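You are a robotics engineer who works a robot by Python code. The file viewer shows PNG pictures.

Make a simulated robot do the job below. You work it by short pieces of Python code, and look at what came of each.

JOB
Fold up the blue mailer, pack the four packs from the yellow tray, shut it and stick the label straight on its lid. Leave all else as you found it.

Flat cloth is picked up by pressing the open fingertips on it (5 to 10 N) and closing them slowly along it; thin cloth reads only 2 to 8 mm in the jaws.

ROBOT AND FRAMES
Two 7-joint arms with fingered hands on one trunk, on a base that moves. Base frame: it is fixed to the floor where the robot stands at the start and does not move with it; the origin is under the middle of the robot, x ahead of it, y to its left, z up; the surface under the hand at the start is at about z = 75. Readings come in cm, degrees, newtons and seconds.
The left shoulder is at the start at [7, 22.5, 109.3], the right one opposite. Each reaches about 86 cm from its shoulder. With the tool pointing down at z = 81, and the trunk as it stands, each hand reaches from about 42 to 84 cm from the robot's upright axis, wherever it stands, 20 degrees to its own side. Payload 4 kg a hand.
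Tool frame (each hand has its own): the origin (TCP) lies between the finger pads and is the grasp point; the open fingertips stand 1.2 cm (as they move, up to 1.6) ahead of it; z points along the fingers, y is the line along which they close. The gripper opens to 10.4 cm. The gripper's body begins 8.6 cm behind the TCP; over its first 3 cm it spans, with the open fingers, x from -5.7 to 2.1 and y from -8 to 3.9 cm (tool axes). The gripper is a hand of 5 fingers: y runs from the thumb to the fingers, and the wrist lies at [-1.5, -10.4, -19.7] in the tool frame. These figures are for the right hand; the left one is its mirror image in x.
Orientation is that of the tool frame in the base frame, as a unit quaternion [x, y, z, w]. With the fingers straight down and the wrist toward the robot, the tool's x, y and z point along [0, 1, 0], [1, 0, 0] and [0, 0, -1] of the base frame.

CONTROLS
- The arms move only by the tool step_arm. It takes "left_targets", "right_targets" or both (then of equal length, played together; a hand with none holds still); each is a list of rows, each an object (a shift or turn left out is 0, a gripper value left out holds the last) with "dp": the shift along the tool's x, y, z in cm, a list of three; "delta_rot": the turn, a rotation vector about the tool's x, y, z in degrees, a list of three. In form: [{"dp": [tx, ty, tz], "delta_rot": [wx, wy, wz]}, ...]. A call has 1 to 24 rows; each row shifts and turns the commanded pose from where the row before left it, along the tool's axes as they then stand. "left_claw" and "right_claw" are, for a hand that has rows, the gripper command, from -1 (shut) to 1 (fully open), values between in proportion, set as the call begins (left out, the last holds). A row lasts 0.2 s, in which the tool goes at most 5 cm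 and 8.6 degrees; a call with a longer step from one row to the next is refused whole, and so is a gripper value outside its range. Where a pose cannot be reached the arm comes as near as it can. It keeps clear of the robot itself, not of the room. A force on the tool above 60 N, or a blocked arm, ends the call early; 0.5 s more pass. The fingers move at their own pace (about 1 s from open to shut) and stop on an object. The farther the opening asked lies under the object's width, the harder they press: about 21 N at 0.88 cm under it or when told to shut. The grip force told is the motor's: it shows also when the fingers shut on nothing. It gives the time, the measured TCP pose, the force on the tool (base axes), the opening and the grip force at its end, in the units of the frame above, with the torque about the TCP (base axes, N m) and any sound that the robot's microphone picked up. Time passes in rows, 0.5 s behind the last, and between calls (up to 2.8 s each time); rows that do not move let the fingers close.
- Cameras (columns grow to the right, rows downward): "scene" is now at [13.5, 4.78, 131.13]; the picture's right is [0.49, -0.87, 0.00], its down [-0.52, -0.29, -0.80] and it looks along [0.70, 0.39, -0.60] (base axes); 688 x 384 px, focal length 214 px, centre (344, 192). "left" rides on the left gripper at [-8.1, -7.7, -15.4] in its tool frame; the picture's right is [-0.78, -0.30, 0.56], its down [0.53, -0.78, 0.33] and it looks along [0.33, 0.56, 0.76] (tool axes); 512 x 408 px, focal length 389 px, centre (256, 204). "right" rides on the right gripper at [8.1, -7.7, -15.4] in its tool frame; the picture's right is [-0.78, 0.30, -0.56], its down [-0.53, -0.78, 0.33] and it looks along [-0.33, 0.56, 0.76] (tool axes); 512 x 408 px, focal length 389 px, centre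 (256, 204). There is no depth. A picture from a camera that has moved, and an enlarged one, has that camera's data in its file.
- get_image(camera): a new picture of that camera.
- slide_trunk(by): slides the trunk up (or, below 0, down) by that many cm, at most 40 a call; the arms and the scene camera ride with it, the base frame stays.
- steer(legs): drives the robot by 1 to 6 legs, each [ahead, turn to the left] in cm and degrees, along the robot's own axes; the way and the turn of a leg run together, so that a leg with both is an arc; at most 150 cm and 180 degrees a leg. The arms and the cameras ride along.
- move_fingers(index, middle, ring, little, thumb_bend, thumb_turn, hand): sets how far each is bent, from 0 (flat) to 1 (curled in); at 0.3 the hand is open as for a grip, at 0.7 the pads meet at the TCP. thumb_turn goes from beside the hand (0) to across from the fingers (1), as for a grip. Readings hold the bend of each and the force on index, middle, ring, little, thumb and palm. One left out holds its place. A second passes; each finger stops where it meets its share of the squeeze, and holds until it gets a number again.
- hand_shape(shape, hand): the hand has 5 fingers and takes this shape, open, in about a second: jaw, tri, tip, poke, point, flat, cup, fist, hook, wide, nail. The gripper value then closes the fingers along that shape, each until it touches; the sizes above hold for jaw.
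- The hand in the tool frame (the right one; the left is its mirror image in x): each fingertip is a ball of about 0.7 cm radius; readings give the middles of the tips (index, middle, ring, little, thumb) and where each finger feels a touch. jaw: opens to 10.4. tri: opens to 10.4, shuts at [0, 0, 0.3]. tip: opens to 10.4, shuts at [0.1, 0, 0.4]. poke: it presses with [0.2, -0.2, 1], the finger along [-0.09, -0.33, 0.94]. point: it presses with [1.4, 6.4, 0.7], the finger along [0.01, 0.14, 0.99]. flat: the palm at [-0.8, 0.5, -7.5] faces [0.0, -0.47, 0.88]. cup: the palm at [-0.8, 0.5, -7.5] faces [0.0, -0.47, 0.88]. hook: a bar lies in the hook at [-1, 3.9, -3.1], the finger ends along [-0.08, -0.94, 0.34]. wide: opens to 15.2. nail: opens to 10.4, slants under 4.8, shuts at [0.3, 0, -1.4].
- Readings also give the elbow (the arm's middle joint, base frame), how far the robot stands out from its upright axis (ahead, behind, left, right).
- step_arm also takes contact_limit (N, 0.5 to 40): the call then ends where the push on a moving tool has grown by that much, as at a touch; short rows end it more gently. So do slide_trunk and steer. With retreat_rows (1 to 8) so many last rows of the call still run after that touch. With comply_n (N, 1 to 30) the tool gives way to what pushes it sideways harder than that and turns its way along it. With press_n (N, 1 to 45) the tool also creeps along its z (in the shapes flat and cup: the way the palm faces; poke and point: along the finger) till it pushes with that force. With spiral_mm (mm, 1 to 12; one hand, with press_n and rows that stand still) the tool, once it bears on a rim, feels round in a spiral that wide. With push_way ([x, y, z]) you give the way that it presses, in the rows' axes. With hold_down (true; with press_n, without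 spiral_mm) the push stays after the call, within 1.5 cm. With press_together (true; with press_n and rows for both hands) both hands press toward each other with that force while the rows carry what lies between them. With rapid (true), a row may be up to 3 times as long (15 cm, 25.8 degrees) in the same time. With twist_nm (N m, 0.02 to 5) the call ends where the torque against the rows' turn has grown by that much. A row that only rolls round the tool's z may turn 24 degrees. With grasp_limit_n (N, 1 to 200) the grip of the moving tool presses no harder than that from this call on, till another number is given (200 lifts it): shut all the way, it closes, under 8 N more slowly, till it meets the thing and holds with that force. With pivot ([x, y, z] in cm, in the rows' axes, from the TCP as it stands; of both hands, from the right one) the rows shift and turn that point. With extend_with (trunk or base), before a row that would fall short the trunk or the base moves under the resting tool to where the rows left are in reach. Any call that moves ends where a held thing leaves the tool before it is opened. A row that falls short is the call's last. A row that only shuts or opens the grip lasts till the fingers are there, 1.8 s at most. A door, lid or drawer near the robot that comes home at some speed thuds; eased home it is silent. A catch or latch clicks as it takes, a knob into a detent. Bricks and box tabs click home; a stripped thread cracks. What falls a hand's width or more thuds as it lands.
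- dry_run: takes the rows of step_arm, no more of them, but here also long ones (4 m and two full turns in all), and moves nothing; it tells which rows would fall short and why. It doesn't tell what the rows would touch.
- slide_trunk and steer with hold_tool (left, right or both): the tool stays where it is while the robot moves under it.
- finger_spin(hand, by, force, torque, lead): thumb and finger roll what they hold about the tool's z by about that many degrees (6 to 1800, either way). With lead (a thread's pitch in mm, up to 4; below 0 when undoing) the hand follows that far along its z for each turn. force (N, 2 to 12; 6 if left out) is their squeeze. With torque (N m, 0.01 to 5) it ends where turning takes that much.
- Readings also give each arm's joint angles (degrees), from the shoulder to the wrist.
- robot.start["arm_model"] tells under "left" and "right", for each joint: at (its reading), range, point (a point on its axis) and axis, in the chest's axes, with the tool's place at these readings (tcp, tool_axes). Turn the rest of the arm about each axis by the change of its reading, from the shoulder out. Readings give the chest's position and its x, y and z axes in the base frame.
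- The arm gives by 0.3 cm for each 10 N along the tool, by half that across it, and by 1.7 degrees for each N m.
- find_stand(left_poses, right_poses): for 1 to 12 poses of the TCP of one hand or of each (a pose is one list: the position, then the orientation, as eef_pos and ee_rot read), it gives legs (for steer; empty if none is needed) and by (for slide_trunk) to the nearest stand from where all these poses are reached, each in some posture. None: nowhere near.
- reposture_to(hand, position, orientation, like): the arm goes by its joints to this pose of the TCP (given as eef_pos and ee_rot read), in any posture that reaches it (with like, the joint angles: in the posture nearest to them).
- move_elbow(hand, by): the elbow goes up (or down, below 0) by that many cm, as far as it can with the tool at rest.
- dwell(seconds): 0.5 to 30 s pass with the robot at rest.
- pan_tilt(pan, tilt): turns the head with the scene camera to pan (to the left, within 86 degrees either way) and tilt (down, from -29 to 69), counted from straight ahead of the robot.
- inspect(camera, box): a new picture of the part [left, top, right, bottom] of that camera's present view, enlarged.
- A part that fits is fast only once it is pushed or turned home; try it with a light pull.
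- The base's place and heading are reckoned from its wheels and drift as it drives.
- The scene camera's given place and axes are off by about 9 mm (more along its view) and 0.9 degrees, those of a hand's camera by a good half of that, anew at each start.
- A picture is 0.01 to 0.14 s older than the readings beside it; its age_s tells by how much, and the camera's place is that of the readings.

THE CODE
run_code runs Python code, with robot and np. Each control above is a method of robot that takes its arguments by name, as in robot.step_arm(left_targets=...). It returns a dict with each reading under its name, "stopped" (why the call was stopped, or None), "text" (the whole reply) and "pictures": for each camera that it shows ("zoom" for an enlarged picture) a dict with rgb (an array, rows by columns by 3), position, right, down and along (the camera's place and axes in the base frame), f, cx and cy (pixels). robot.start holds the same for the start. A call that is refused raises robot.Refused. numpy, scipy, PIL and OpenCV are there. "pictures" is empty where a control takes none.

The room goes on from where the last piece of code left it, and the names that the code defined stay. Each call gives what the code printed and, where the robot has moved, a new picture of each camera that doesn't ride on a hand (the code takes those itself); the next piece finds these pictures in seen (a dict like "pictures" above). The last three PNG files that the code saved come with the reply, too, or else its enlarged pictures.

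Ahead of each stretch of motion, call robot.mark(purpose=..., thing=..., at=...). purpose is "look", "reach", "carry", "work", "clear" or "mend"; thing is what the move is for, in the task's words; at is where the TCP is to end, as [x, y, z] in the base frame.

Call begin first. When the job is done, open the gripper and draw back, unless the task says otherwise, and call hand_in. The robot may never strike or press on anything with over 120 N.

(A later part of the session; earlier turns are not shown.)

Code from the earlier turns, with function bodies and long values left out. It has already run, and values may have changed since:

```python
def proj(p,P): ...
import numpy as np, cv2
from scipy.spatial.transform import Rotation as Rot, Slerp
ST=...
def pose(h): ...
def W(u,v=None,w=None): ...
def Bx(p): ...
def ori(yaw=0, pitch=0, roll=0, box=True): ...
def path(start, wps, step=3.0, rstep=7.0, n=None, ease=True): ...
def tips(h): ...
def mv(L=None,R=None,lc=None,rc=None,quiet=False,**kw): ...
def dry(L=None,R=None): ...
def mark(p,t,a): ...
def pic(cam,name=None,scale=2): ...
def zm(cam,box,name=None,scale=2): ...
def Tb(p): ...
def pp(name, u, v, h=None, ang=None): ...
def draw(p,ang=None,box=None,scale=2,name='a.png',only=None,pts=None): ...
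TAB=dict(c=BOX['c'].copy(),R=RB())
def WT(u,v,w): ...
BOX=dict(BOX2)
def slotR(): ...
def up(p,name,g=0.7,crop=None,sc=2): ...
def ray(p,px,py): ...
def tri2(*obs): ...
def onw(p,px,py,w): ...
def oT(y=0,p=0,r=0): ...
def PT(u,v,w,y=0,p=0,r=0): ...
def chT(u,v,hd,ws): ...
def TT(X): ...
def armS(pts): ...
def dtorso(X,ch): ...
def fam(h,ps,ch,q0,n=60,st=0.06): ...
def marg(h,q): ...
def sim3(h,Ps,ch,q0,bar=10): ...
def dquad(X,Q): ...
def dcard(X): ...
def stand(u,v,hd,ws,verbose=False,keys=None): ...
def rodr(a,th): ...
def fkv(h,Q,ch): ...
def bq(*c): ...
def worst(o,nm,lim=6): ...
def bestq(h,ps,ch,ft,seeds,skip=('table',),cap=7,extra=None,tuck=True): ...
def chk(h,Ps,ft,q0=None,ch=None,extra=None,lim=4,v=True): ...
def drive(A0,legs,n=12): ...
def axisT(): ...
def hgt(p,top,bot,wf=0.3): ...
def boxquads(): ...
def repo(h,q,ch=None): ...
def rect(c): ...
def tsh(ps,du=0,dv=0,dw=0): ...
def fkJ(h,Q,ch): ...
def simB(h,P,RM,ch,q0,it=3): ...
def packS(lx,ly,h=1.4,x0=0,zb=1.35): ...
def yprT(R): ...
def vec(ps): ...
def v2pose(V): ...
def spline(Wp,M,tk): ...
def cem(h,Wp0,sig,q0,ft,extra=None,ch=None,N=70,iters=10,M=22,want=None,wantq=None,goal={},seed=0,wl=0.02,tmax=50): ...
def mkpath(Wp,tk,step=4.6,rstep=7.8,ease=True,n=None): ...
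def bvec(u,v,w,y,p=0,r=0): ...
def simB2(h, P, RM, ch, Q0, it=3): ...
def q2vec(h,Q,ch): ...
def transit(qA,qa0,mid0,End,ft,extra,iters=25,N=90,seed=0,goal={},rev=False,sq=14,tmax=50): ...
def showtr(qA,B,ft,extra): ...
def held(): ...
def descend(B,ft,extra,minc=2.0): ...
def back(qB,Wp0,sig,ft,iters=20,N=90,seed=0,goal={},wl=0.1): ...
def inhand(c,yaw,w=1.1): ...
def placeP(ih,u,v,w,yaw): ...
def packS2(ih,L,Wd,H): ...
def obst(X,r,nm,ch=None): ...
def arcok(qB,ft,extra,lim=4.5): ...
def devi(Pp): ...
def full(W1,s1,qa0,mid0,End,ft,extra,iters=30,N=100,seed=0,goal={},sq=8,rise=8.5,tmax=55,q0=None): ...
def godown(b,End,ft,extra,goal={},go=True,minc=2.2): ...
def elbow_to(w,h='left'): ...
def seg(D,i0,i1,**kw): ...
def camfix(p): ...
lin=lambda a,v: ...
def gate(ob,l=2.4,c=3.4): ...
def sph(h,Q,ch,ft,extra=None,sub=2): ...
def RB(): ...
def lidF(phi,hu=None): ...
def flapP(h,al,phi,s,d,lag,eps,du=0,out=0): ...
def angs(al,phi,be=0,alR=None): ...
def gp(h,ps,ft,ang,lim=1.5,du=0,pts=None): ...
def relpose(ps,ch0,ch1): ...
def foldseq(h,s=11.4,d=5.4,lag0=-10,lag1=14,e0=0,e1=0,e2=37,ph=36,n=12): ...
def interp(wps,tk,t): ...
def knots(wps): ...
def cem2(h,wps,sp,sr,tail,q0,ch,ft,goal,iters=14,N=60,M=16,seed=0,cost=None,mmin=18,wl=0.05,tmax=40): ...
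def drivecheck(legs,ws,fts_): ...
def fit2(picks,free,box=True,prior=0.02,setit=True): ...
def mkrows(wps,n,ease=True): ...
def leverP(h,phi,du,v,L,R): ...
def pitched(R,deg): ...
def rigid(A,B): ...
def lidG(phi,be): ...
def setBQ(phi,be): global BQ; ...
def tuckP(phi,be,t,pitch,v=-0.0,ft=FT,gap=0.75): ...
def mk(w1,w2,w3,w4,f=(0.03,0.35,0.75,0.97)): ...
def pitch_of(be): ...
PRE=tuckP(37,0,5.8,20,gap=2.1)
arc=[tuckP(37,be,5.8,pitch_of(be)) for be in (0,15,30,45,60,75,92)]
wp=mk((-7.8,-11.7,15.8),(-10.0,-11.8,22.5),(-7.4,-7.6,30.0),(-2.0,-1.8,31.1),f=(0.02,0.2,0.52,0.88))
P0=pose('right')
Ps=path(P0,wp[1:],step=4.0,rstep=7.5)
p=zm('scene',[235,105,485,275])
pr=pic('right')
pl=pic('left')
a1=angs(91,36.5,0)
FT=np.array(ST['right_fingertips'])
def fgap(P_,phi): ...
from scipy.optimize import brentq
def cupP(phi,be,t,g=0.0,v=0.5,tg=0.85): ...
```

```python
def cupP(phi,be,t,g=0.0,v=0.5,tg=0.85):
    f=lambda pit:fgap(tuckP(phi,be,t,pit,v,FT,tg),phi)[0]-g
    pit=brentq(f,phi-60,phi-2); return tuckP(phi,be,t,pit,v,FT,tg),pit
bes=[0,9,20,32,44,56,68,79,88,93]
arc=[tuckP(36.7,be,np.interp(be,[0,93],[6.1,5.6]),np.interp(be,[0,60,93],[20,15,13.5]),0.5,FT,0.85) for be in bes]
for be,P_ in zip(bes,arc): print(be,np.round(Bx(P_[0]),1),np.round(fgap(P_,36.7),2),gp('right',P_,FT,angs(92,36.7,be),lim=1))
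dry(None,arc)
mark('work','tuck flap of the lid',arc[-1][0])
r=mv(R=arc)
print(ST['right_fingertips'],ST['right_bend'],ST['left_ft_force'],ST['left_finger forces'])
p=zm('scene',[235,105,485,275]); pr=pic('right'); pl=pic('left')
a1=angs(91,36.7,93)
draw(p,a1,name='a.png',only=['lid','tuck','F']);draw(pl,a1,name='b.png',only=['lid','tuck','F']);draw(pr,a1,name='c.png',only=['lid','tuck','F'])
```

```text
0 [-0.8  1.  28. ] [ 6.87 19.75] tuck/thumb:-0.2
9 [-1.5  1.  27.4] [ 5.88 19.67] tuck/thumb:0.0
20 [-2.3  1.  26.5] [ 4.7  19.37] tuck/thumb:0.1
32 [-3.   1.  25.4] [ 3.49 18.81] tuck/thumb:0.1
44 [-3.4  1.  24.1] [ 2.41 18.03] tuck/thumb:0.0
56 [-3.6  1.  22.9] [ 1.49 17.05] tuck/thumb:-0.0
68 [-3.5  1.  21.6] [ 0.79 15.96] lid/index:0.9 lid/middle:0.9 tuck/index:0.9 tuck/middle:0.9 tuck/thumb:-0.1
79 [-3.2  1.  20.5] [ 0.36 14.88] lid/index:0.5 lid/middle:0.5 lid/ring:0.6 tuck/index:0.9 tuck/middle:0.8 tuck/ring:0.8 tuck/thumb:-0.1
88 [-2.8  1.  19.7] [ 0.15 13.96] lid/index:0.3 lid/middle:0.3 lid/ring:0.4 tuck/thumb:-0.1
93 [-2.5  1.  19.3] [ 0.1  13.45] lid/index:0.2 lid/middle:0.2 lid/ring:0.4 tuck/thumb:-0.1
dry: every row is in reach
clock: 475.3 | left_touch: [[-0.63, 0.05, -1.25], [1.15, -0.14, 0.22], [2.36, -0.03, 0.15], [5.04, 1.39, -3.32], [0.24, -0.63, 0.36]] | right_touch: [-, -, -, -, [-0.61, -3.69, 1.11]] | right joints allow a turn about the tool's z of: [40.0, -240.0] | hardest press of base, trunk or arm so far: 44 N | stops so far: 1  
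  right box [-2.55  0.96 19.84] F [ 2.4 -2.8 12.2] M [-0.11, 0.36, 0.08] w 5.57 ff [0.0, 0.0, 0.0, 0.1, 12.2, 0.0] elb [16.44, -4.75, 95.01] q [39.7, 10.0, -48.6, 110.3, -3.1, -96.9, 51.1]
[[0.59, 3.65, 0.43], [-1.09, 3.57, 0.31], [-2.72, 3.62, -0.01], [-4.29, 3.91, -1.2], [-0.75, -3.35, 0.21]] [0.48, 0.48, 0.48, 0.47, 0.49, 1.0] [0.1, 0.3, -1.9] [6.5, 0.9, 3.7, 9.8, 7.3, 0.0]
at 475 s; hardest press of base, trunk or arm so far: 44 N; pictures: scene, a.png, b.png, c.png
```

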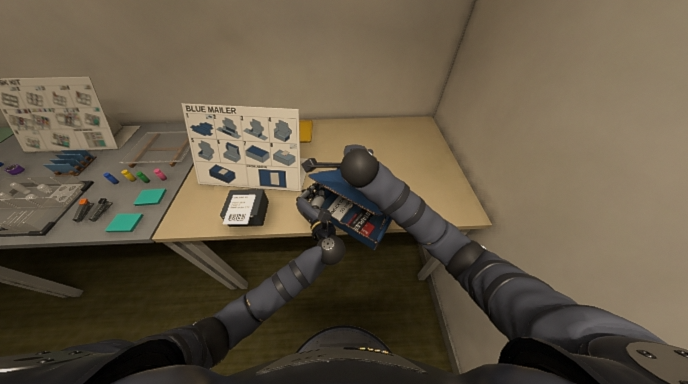

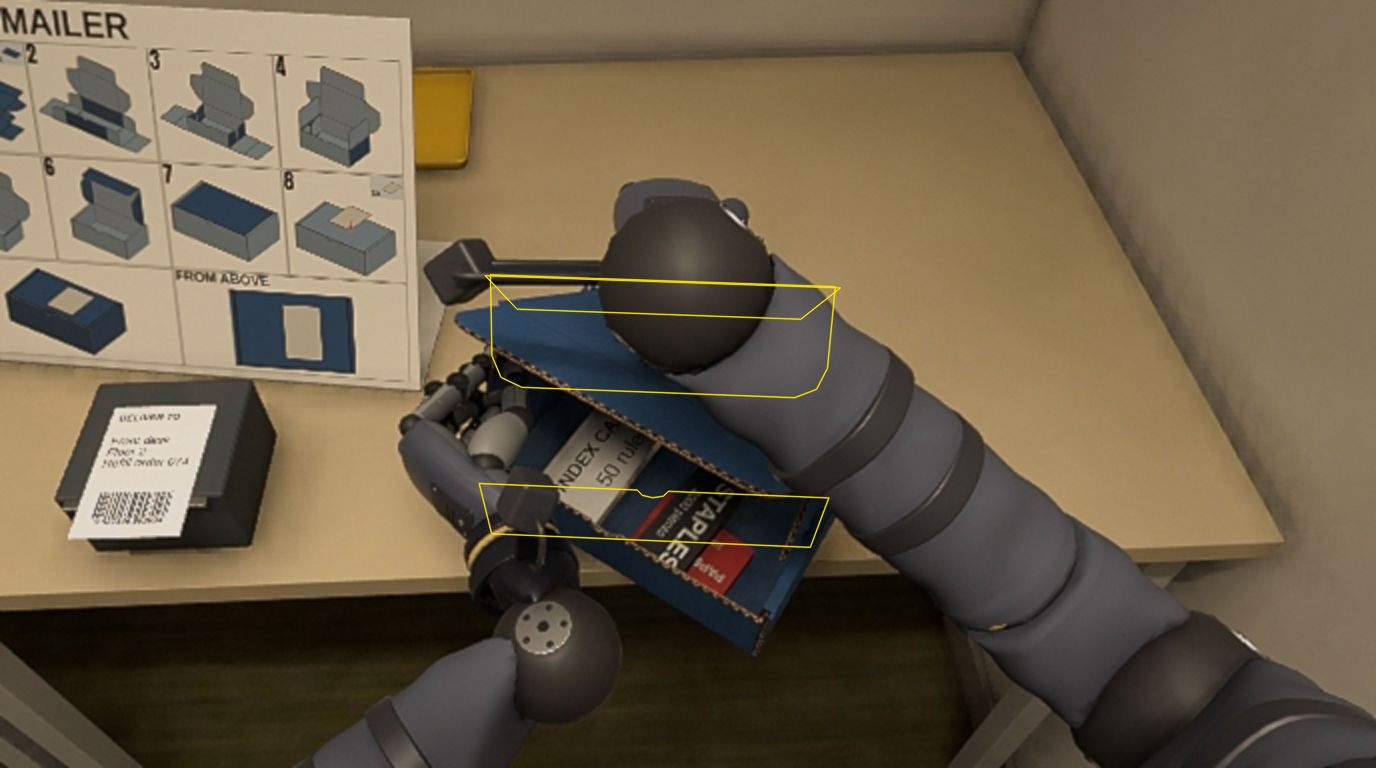

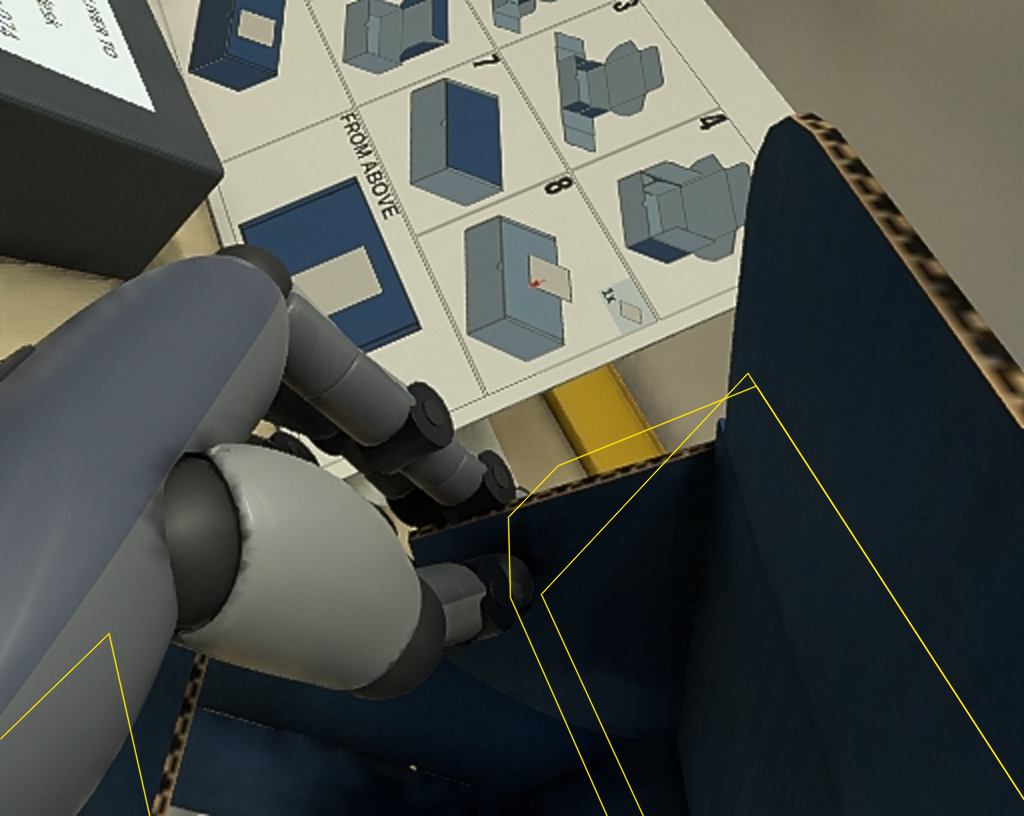

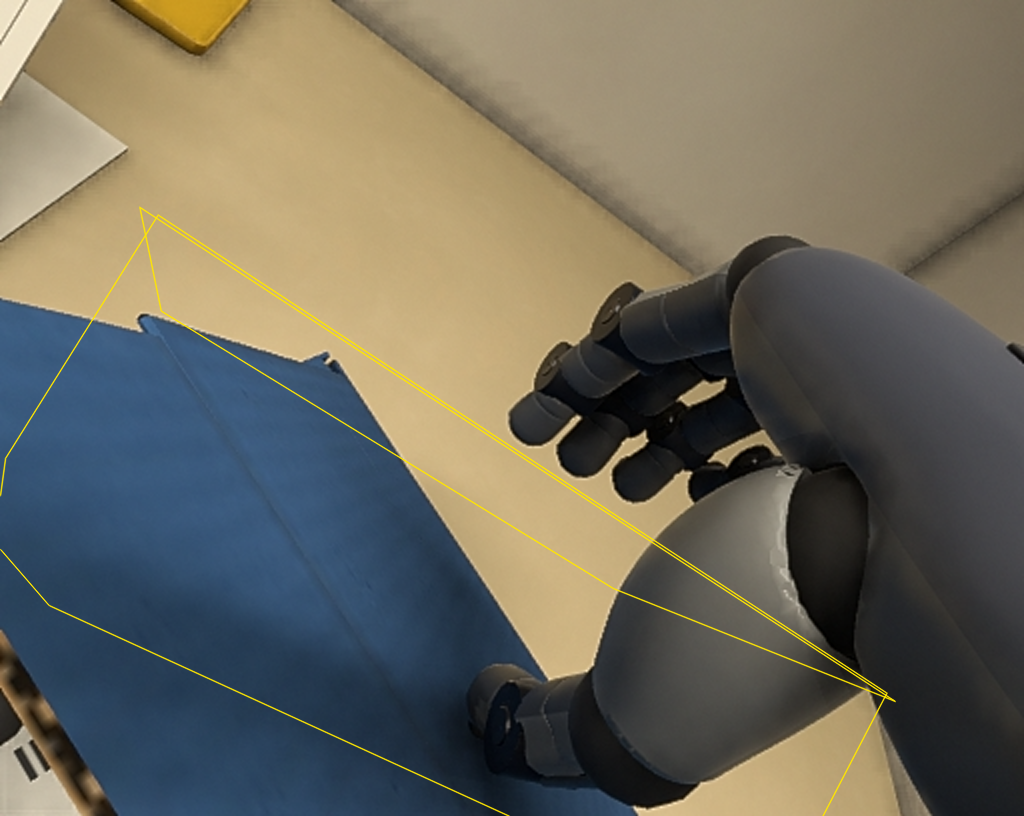

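```python
p=zm('scene',[300,150,420,255],'a.png'); pr=pic('right'); pl=pic('left')
up(pl,'b.png',0.55); up(pr,'c.png',0.7)
print(r['text'])
```

```text
clock: 475.3
left_eef_pos: [41.49, 31.59, 88.73]
left_ee_rot: [0.068, 0.735, -0.076, 0.67]
left_ft_force: [0.1, 0.3, -1.9]
left_moment: [0.12, 0.37, -0.06]
left_gripper_width: 0.0
left_finger_force: 6.1
left_shape: jaw
left_bend: [0.69, 0.71, 0.71, 0.72, 0.67, 1.0]
left_finger forces: [6.5, 0.9, 3.7, 9.8, 7.3, 0.0]
left_fingertips: [[-0.76, 0.33, 0.42], [1.09, 0.5, 0.47], [2.76, 0.01, 0.06], [3.83, 0.1, -1.27], [0.31, -1.04, 0.3]]
left_touch: [[-0.63, 0.05, -1.25], [1.15, -0.14, 0.22], [2.36, -0.03, 0.15], [5.04, 1.39, -3.32], [0.24, -0.63, 0.36]]
left_joint angles: [12.5, 11.4, -52.2, 97.8, 113.6, 75.7, -10.0]
left_elbow: [-0.5, 48.78, 88.22]
right_eef_pos: [41.88, 21.24, 94.73]
right_ee_rot: [0.698, 0.705, 0.09, 0.083]
right_ft_force: [2.4, -2.8, 12.2]
right_moment: [-0.11, 0.36, 0.08]
right_gripper_width: 5.57
right_finger_force: 6.5
right_shape: fingers
right_bend: [0.48, 0.48, 0.48, 0.47, 0.49, 1.0]
right_finger forces: [0.0, 0.0, 0.0, 0.1, 12.2, 0.0]
right_fingertips: [[0.59, 3.65, 0.43], [-1.09, 3.57, 0.31], [-2.72, 3.62, -0.01], [-4.29, 3.91, -1.2], [-0.75, -3.35, 0.21]]
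right_touch: [-, -, -, -, [-0.61, -3.69, 1.11]]
right_joint angles: [39.7, 10.0, -48.6, 110.3, -3.1, -96.9, 51.1]
right_elbow: [16.44, -4.75, 95.01]
right joints allow a turn about the tool's z of: [40.0, -240.0]
trunk travel left (down, up): [-69.0, 25.0]
robot x, y, heading: [-13.9, 20.38, 3.6]
stands out: [61.6, 27.0, 34.4, 33.8]
chest position: [-14.2, 20.4, 119.45]
chest axes: [[0.9983, 0.0581, 0.0007], [-0.0581, 0.9983, 0.0003], [-0.0007, -0.0003, 1.0]]
head pan, tilt: [-0.1, 50.0]
hardest press of base, trunk or arm so far: 44 N
stops so far: 1
at 475 s; hardest press of base, trunk or arm so far: 44 N; pictures: a.png, b.png, c.png
```

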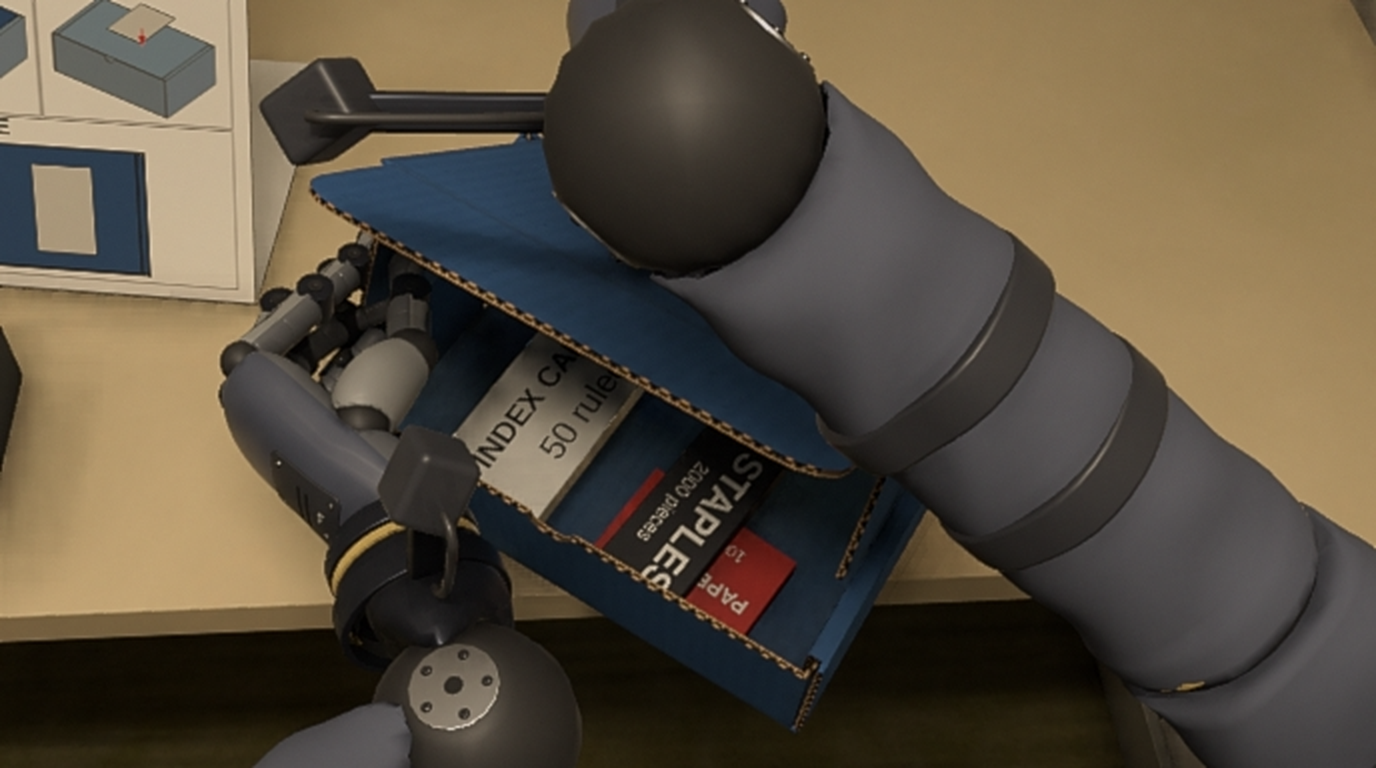

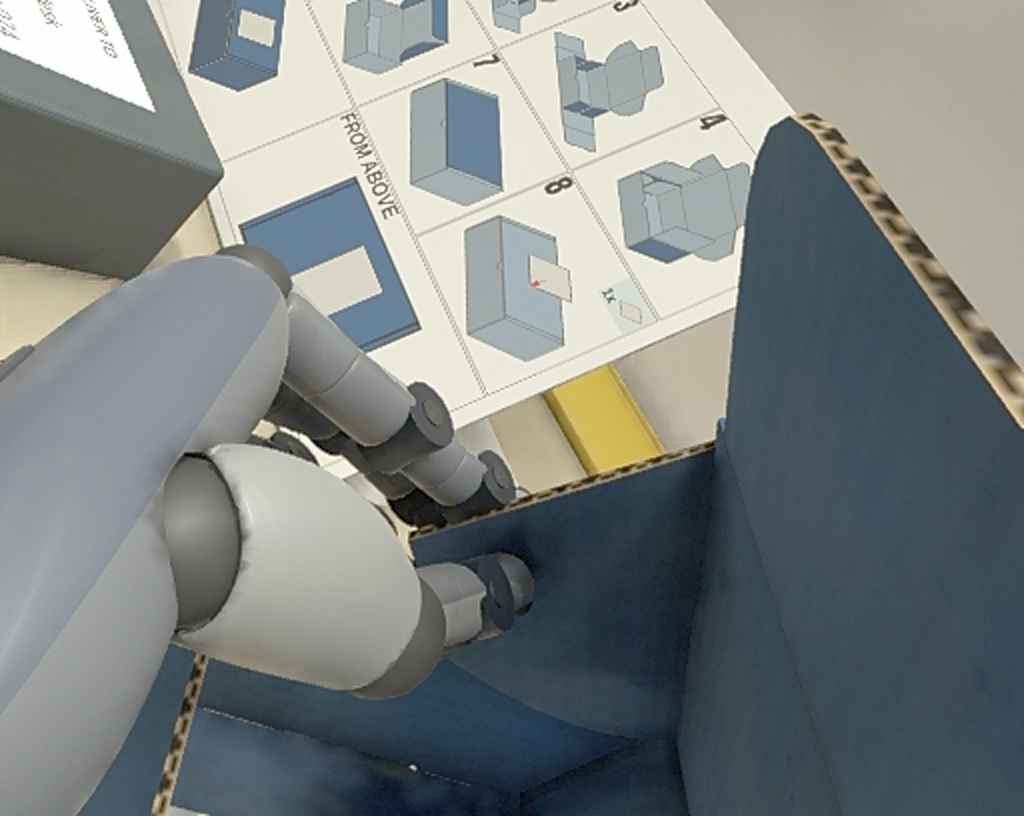

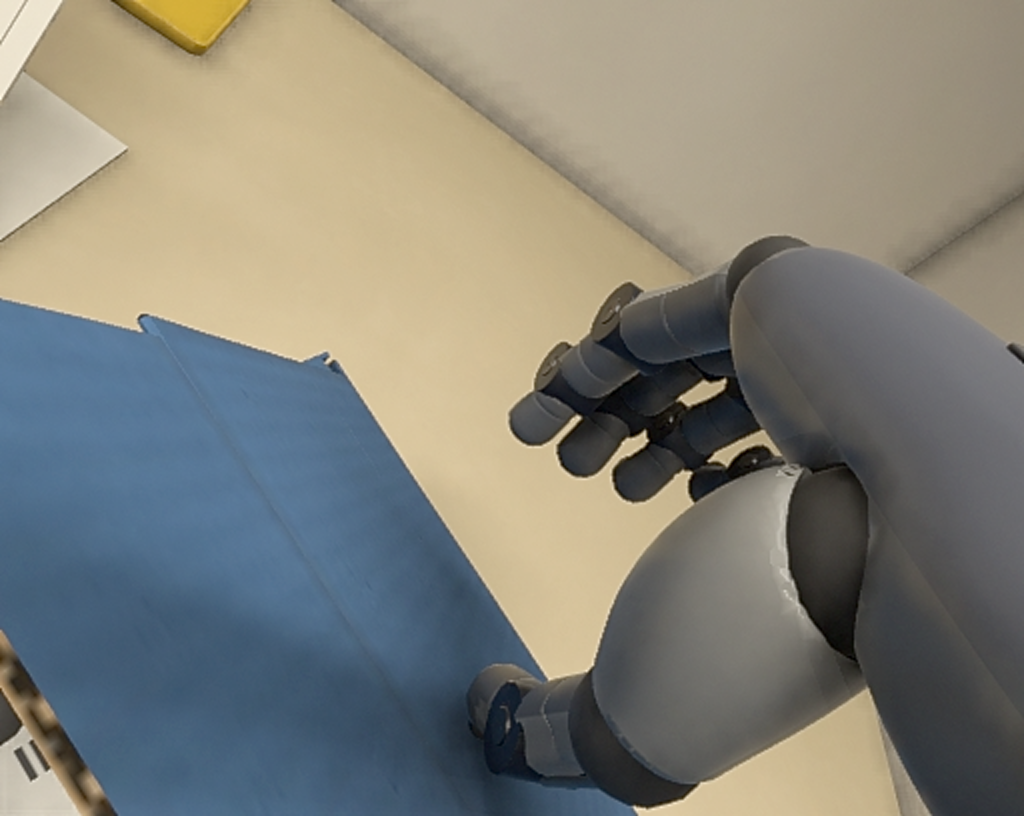

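```python
print(pp('lid',32.45,11.57,ang=angs(90,37,0)), pp('F',-16.22,-12.34,ang=angs(90,37,0)), pp('F',-8.2,-12.34,ang=angs(90,37,0)),pp('tuck',39.75,0,ang=angs(90,37,0)), pp('dR',29,-18.71,ang=angs(90,37,0)))
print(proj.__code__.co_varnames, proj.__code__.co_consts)
from scipy.optimize import least_squares
def pj(p_,X):
    d=np.asarray(X)-np.array(p_['position']); z=d@np.array(p_['along'])
    return 2*np.array([p_['cx']+p_['f']*(d@np.array(p_['right']))/z, p_['cy']+p_['f']*(d@np.array(p_['down']))/z])
print(pj(p,W(0,0,0)),proj(p,W(0,0,0)))
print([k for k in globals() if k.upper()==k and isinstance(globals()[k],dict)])
```

```text
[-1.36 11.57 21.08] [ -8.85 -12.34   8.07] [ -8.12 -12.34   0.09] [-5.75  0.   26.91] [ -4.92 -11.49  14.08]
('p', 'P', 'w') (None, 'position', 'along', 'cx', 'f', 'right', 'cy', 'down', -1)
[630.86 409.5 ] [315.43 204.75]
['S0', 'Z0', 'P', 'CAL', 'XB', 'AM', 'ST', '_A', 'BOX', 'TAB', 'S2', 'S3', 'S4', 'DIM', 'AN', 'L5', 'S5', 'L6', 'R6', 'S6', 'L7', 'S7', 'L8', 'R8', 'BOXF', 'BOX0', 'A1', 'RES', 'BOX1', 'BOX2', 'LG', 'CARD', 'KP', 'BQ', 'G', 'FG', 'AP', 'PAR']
at 475 s; hardest press of base, trunk or arm so far: 44 N; pictures: none, as the robot has not moved
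```

```python
plf=camfix(pl)
def fit6(picks,lines,x0,free=None):
    # x: Tu,Tv,Tw,yaw,pitch,roll,phi,be,aL,aR,F
    RT=ori(0,0,0,box=False)*ori(0,0,0,box=False).inv()
    ex=(WT(1,0,0)-WT(0,0,0)); ey=(WT(0,1,0)-WT(0,0,0)); ez=np.cross(ex,ey); MT=np.c_[ex,ey,ez]
    def X(x,name,u,v):
        an=angs(x[8],x[6],x[7],x[9]); an['F']=x[10]
        q=pp(name,u,v,ang=an)
        R=Rot.from_euler('ZYX',[x[3],x[4],x[5]],degrees=True)
        return WT(0,0,0)+MT@(R.apply(q)+x[:3])
    x0=np.array(x0,float); free=list(range(11)) if free is None else free
    def res(y):
        x=x0.copy(); x[free]=y; o=[]
        for p_,px,py,name,u,v in picks:
            Xw=X(x,name,u,v); dist=np.linalg.norm(Xw-np.array(p_['position']))
            o+=list((pj(p_,Xw)-[px,py])*dist/(2*p_['f']))
        for p_,px,py,name,a,b in lines:
            A=X(x,name,*a);B=X(x,name,*b); a2=pj(p_,A);b2=pj(p_,B); t=(b2-a2)/np.linalg.norm(b2-a2)
            dist=np.linalg.norm((A+B)/2-np.array(p_['position']))
            o.append(np.cross(t,np.array([px,py])-a2)*dist/(2*p_['f']))
        return np.r_[o,0.003*(y-x0[free])]
    s=least_squares(res,x0[free],diff_step=1e-3,x_scale=1.0,jac='3-point')
    x=x0.copy(); x[free]=s.x
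    print('x',np.round(x,2),'res',np.round(s.fun[:-len(free)],2))
    return x,X
pk=[(p,812,679,'F',-16.22,-12.34),(p,795,731,'F',-8.2,-12.34),(p,383,160,'lid',32.45,11.9),(p,841,576,'dR',29,-18.71),
    (plf,720,422,'lid',32.45,11.9),(plf,675,742,'lid',16.7,11.57),(plf,412,537,'dL',29,18.71),(pr,143,316,'lid',32.45,11.9)]
ln=[(p,400,250,'tuck',(39.75,8),(39.75,-8)),(p,750,441,'tuck',(39.75,8),(39.75,-8)),(p,490,486,'F',(-16.22,8),(-16.22,-8)),(p,700,614,'F',(-16.22,8),(-16.22,-8)),
    (p,520,565,'F',(-8.2,8),(-8.2,-8)),(plf,830,135,'tuck',(39.75,8),(39.75,4)),(plf,1015,410,'tuck',(39.75,8),(39.75,4)),
    (plf,198,660,'F',(-16.22,11),(-16.22,6)),(plf,160,810,'F',(-16.22,11),(-16.22,6)),
    (pr,345,378,'lid',(16.55,11),(16.55,0)),(pr,540,668,'lid',(16.55,11),(16.55,0)),(pr,390,690,'lid',(32.45,11),(32.45,0)),(pr,60,730,'tuck',(39.75,8),(39.75,4))]
x6,X6=fit6(pk,ln,[-20,13,0.01,-33,0.01,0.01,45,10,95,88,85])
x6b,_=fit6(pk,ln,[-20,13,0.0,-33,0.0,0.0,45,10,95,88,85],free=[0,1,3,6,7,8,9,10])
for nm_,u,v in [('F',-8.2,-12.34),('F',-8.2,12.34),('B',8.2,-12),('B',8.2,12)]: print(nm_,np.round(Tb(X6(x6,nm_,u,v)),2))
```

```text
x [-18.93  13.81   0.7  -35.54  -5.83   4.7   46.42   1.53  86.45  91.34  86.81] res [ 0.13  0.1  -0.06  0.06  0.04 -0.03  0.   -0.01  0.04 -0.14  0.03 -0.01 -0.01 -0.   -0.05 -0.05  0.22  0.05  0.03  0.08  0.06 -0.08 -0.09  0.02 -0.08  0.08
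 -0.09 -0.08 -0.06]
x [-19.7   13.76   0.   -36.99   0.     0.    48.53   3.97  79.72  86.3   84.85] res [-0.3  -0.26 -0.15  0.59  0.03 -0.16  0.12 -0.24 -0.95  0.61 -1.73  1.18 -0.28 -0.07 -0.02 -0.41  0.66  0.79  0.01  0.13 -0.48 -1.43 -1.53 -0.03 -0.13 -1.1
 -0.87  0.31  1.22]
F [-32.57   8.44  -1.04]
F [-18.44  28.57   0.97]
B [-19.23  -0.68   0.63]
B [-5.49 18.9   2.59]
at 475 s; hardest press of base, trunk or arm so far: 44 N; pictures: none, as the robot has not moved
```

```python
P0=pose('right')
print(np.round(Tb(tips('right')[4]),2), np.round(Tb(pose('left')[0]),2))
Ps=[tsh(P0,du*0.25,0,du) for du in (0.5,1.1,1.8,2.6,3.5,4.5)]
dry(None,Ps)
mark('mend','blue mailer, turned and tipped by the thumb',Ps[-1][0])
r=mv(R=Ps)
print(ST['left_ft_force'],ST['left_moment'],ST['left_finger forces'],ST['left_touch'])
p=zm('scene',[300,150,420,255],'a.png'); pr=pic('right'); pl=pic('left')
up(pl,'b.png',0.55); up(pr,'c.png',0.7)
```

```text
[-20.96  15.33  18.82] [-17.09  26.13  13.84]
dry: every row is in reach
clock: 477.0 | left_touch: [[-0.62, -0.28, 0.01], [1.09, -0.12, 0.32], [2.38, -0.23, 0.22], [5.79, 1.56, -4.22], [-0.09, -0.55, 0.38]] | right joints allow a turn about the tool's z of: [30.0, -230.0] | hardest press of base, trunk or arm so far: 44 N | stops so far: 1  
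  right box [-1.48  1.13 24.  ] F [-0.1 -0.5 -0.1] M [0.01, 0.01, -0.01] w 6.19 ff [0.0, 0.0, 0.0, 0.0, 0.0, 0.0] elb [18.38, -3.73, 97.14] q [44.9, 8.2, -46.2, 109.7, 0.1, -101.1, 48.8]
[0.0, 0.5, 1.3] [0.06, 0.15, -0.02] [5.6, 0.6, 0.9, 0.8, 5.1, 0.1] [[-0.62, -0.28, 0.01], [1.09, -0.12, 0.32], [2.38, -0.23, 0.22], [5.79, 1.56, -4.22], [-0.09, -0.55, 0.38]]
at 477 s; hardest press of base, trunk or arm so far: 44 N; pictures: scene, a.png, b.png, c.png
```

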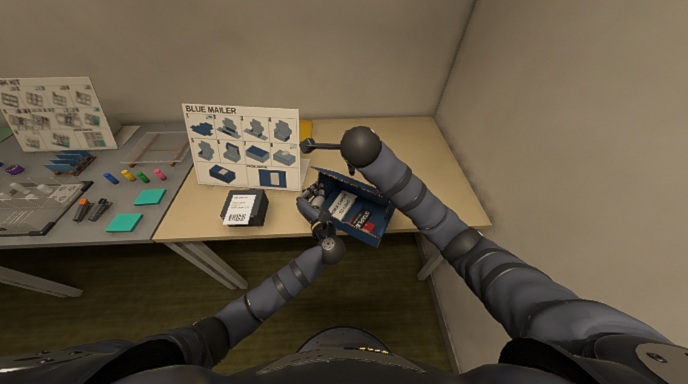

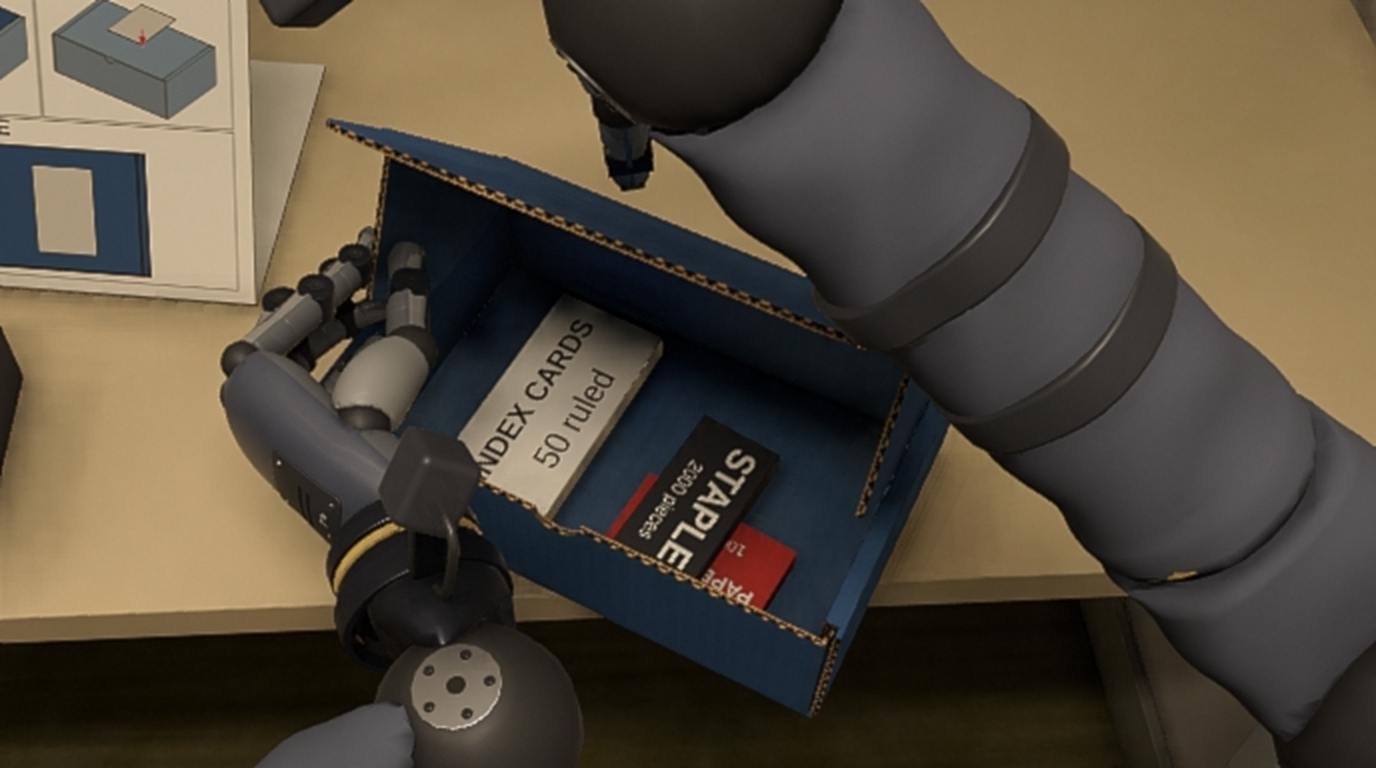

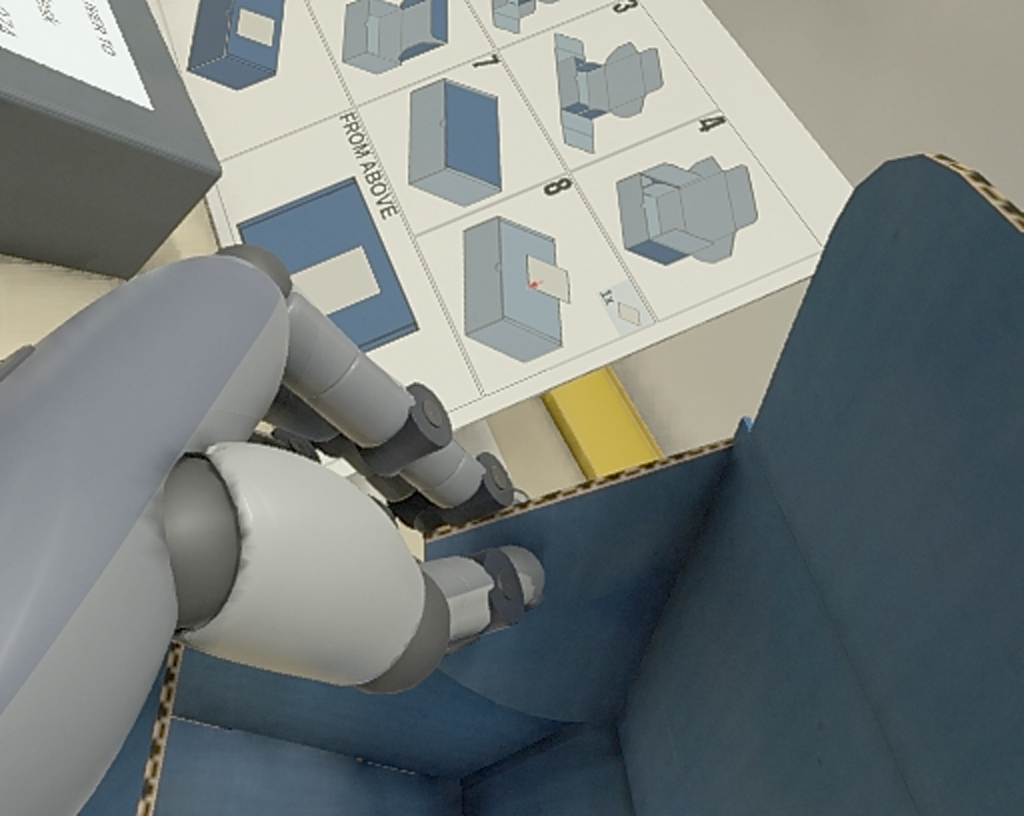

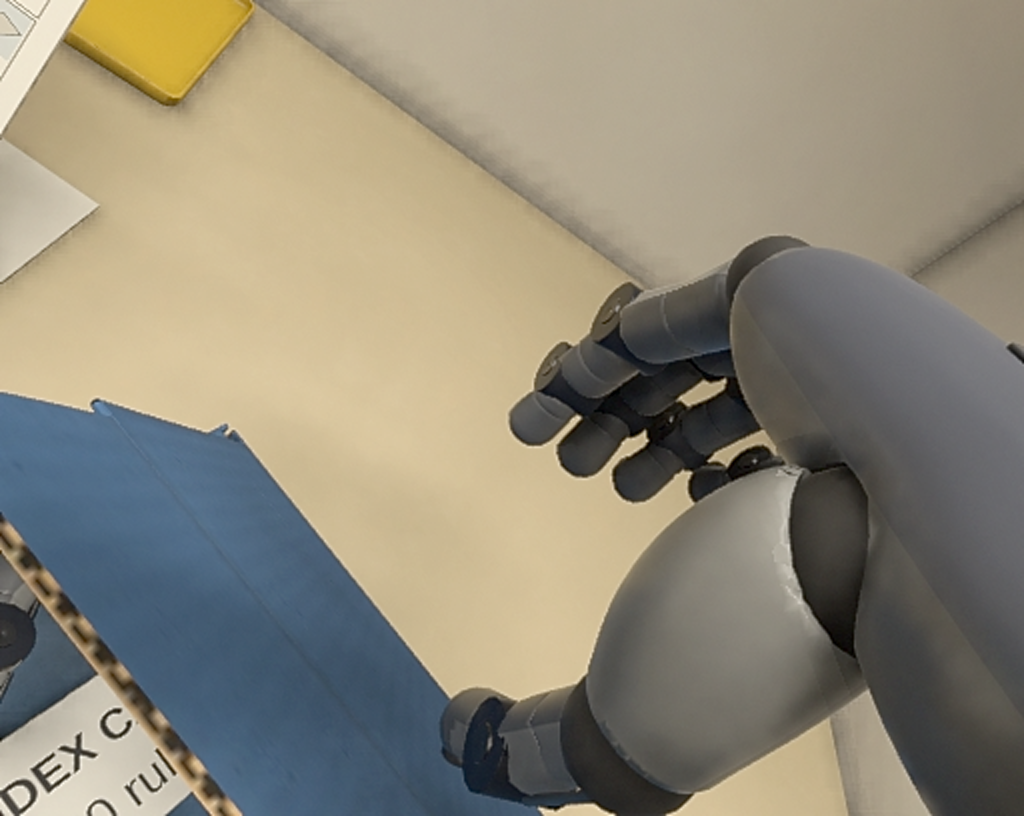

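```python
plf=camfix(pl)
pk=[(p,826,644,'F',-16.22,-12.34),(p,811,716,'F',-8.2,-12.34),(p,862,515,'dR',29,-18.71),
    (plf,746,419,'lid',32.45,11.9),(plf,617,722,'lid',16.7,11.57),(plf,426,538,'dL',29,18.71),(pr,95,403,'lid',32.45,11.9)]
ln=[(p,400,157,'tuck',(39.75,8),(39.75,-8)),(p,800,324,'tuck',(39.75,8),(39.75,-8)),(p,490,486,'F',(-16.22,8),(-16.22,-8)),(p,700,585,'F',(-16.22,8),(-16.22,-8)),
    (p,520,572,'F',(-8.2,8),(-8.2,-8)),(plf,960,172,'tuck',(39.75,8),(39.75,4)),(plf,1018,222,'tuck',(39.75,8),(39.75,4)),
    (plf,176,650,'F',(-16.22,11),(-16.22,6)),(plf,146,810,'F',(-16.22,11),(-16.22,6)),
    (pr,245,443,'lid',(16.55,11),(16.55,0)),(pr,440,690,'lid',(16.55,11),(16.55,0)),(pr,400,775,'lid',(32.45,11),(32.45,0)),(pr,10,535,'tuck',(39.75,8),(39.75,4)),(pr,220,800,'tuck',(39.75,8),(39.75,4))]
x6,X6=fit6(pk,ln,[-20,13,0.01,-33,0.01,0.01,40,1,90,88,85])
x6b,_=fit6(pk,ln,[-20,13,0.0,-33,0.0,0.0,40,1,90,88,85],free=[0,1,3,6,7,8,9,10])
for nm_,u,v in [('F',-8.2,-12.34),('F',-8.2,12.34),('B',8.2,-12),('B',8.2,12)]: print(nm_,np.round(Tb(X6(x6,nm_,u,v)),2))
print(BOX['yaw'], TAB)
```

```text
x [-20.19  14.88   1.65 -30.48   8.86   1.72  51.55   1.66  91.1   90.77  75.13] res [ 0.18  0.06 -0.1  -0.03 -0.03  0.05  0.04 -0.07 -0.02  0.05  0.06 -0.    0.02 -0.12  0.09  0.05  0.15  0.08 -0.01 -0.02 -0.09 -0.06 -0.12  0.04  0.02 -0.13
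 -0.02 -0.04]
x [-19.19  14.14   0.   -31.39   0.     0.    41.77   2.78  90.71  88.44  86.56] res [ 0.15  0.06 -0.01  0.28  0.03 -0.08 -0.34  0.01 -0.44  0.35 -0.06  0.01 -0.07 -0.42  0.1   0.23  0.07  0.04 -0.28 -0.54 -0.61 -0.02 -0.07 -0.21 -0.1   0.03
  0.17  0.16]
F [-33.4    8.34   2.63]
F [-20.78  29.54   3.36]
B [-19.39   0.49   0.12]
B [-7.13 21.11  0.83]
0.33067990275462256 {'c': array([61.05,  7.25, 74.89]), 'R': Rotation.from_matrix(array([[ 1. , -0.1,  0. ],
                            [ 0.1,  1. ,  0. ],
                            [ 0. ,  0. ,  1. ]]))}
at 477 s; hardest press of base, trunk or arm so far: 44 N; pictures: none, as the robot has not moved
```

```python
pk2=pk+[(plf,462,778,'B',8.25,11.87),(p,512,268,'B',8.25,11.87)]
ln2=ln+[(p,870,412,'B',(8.25,8),(8.25,-8))]
x6,X6=fit6(pk2,ln2,[-20,13,0.01,-33,0.01,0.01,40,1,90,88,85.5],free=list(range(10)))
x6b,_=fit6(pk2,ln2,[-20,13,0.0,-33,0.0,0.0,40,1,90,88,85],free=[0,1,3,6,7,8,9,10])
for nm_,u,v in [('F',-8.2,-12.34),('F',-8.2,12.34),('B',8.2,-12),('B',8.2,12)]: print(nm_,np.round(Tb(X6(x6,nm_,u,v)),2))
tabyaw=np.degrees(TAB['R'].as_rotvec()[2]); print(tabyaw)
BOX['c']=WT(x6b[0],x6b[1],0); BOX['yaw']=tabyaw+x6b[3]
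a1=angs(x6b[8],x6b[6],1.5,x6b[9])
draw(p,a1,name='a.png');draw(plf,a1,name='b.png');draw(pr,a1,name='c.png')
```

```text
x [-18.75  14.31   0.12 -30.26  -1.02   2.19  42.2    1.04  91.13  90.57  85.5 ] res [ 0.28  0.15 -0.07 -0.06  0.01 -0.02  0.01 -0.09  0.06 -0.19  0.06 -0.   -0.01 -0.11 -0.18  0.14  0.05 -0.22  0.08  0.08  0.05  0.02 -0.03 -0.04 -0.12 -0.06
 -0.11  0.16  0.17 -0.13 -0.03 -0.01 -0.27]
x [-18.9   14.24   0.   -30.99   0.     0.    42.21   2.39  91.57  87.04  85.28] res [ 0.02 -0.1  -0.07 -0.05  0.09 -0.22 -0.48 -0.09 -0.44  0.06 -0.07  0.01 -0.23 -0.58 -0.68  0.71  0.3   0.29  0.09  0.31  0.06  0.09 -0.12 -0.65 -0.73 -0.08
 -0.11 -0.11  0.08  0.08  0.19  0.22 -0.4 ]
F [-31.97   7.75  -0.4 ]
F [-19.56  29.05   0.54]
B [-17.77  -0.14  -0.11]
B [-5.7  20.58  0.81]
5.602413990813025
at 477 s; hardest press of base, trunk or arm so far: 44 N; pictures: a.png, b.png, c.png
```

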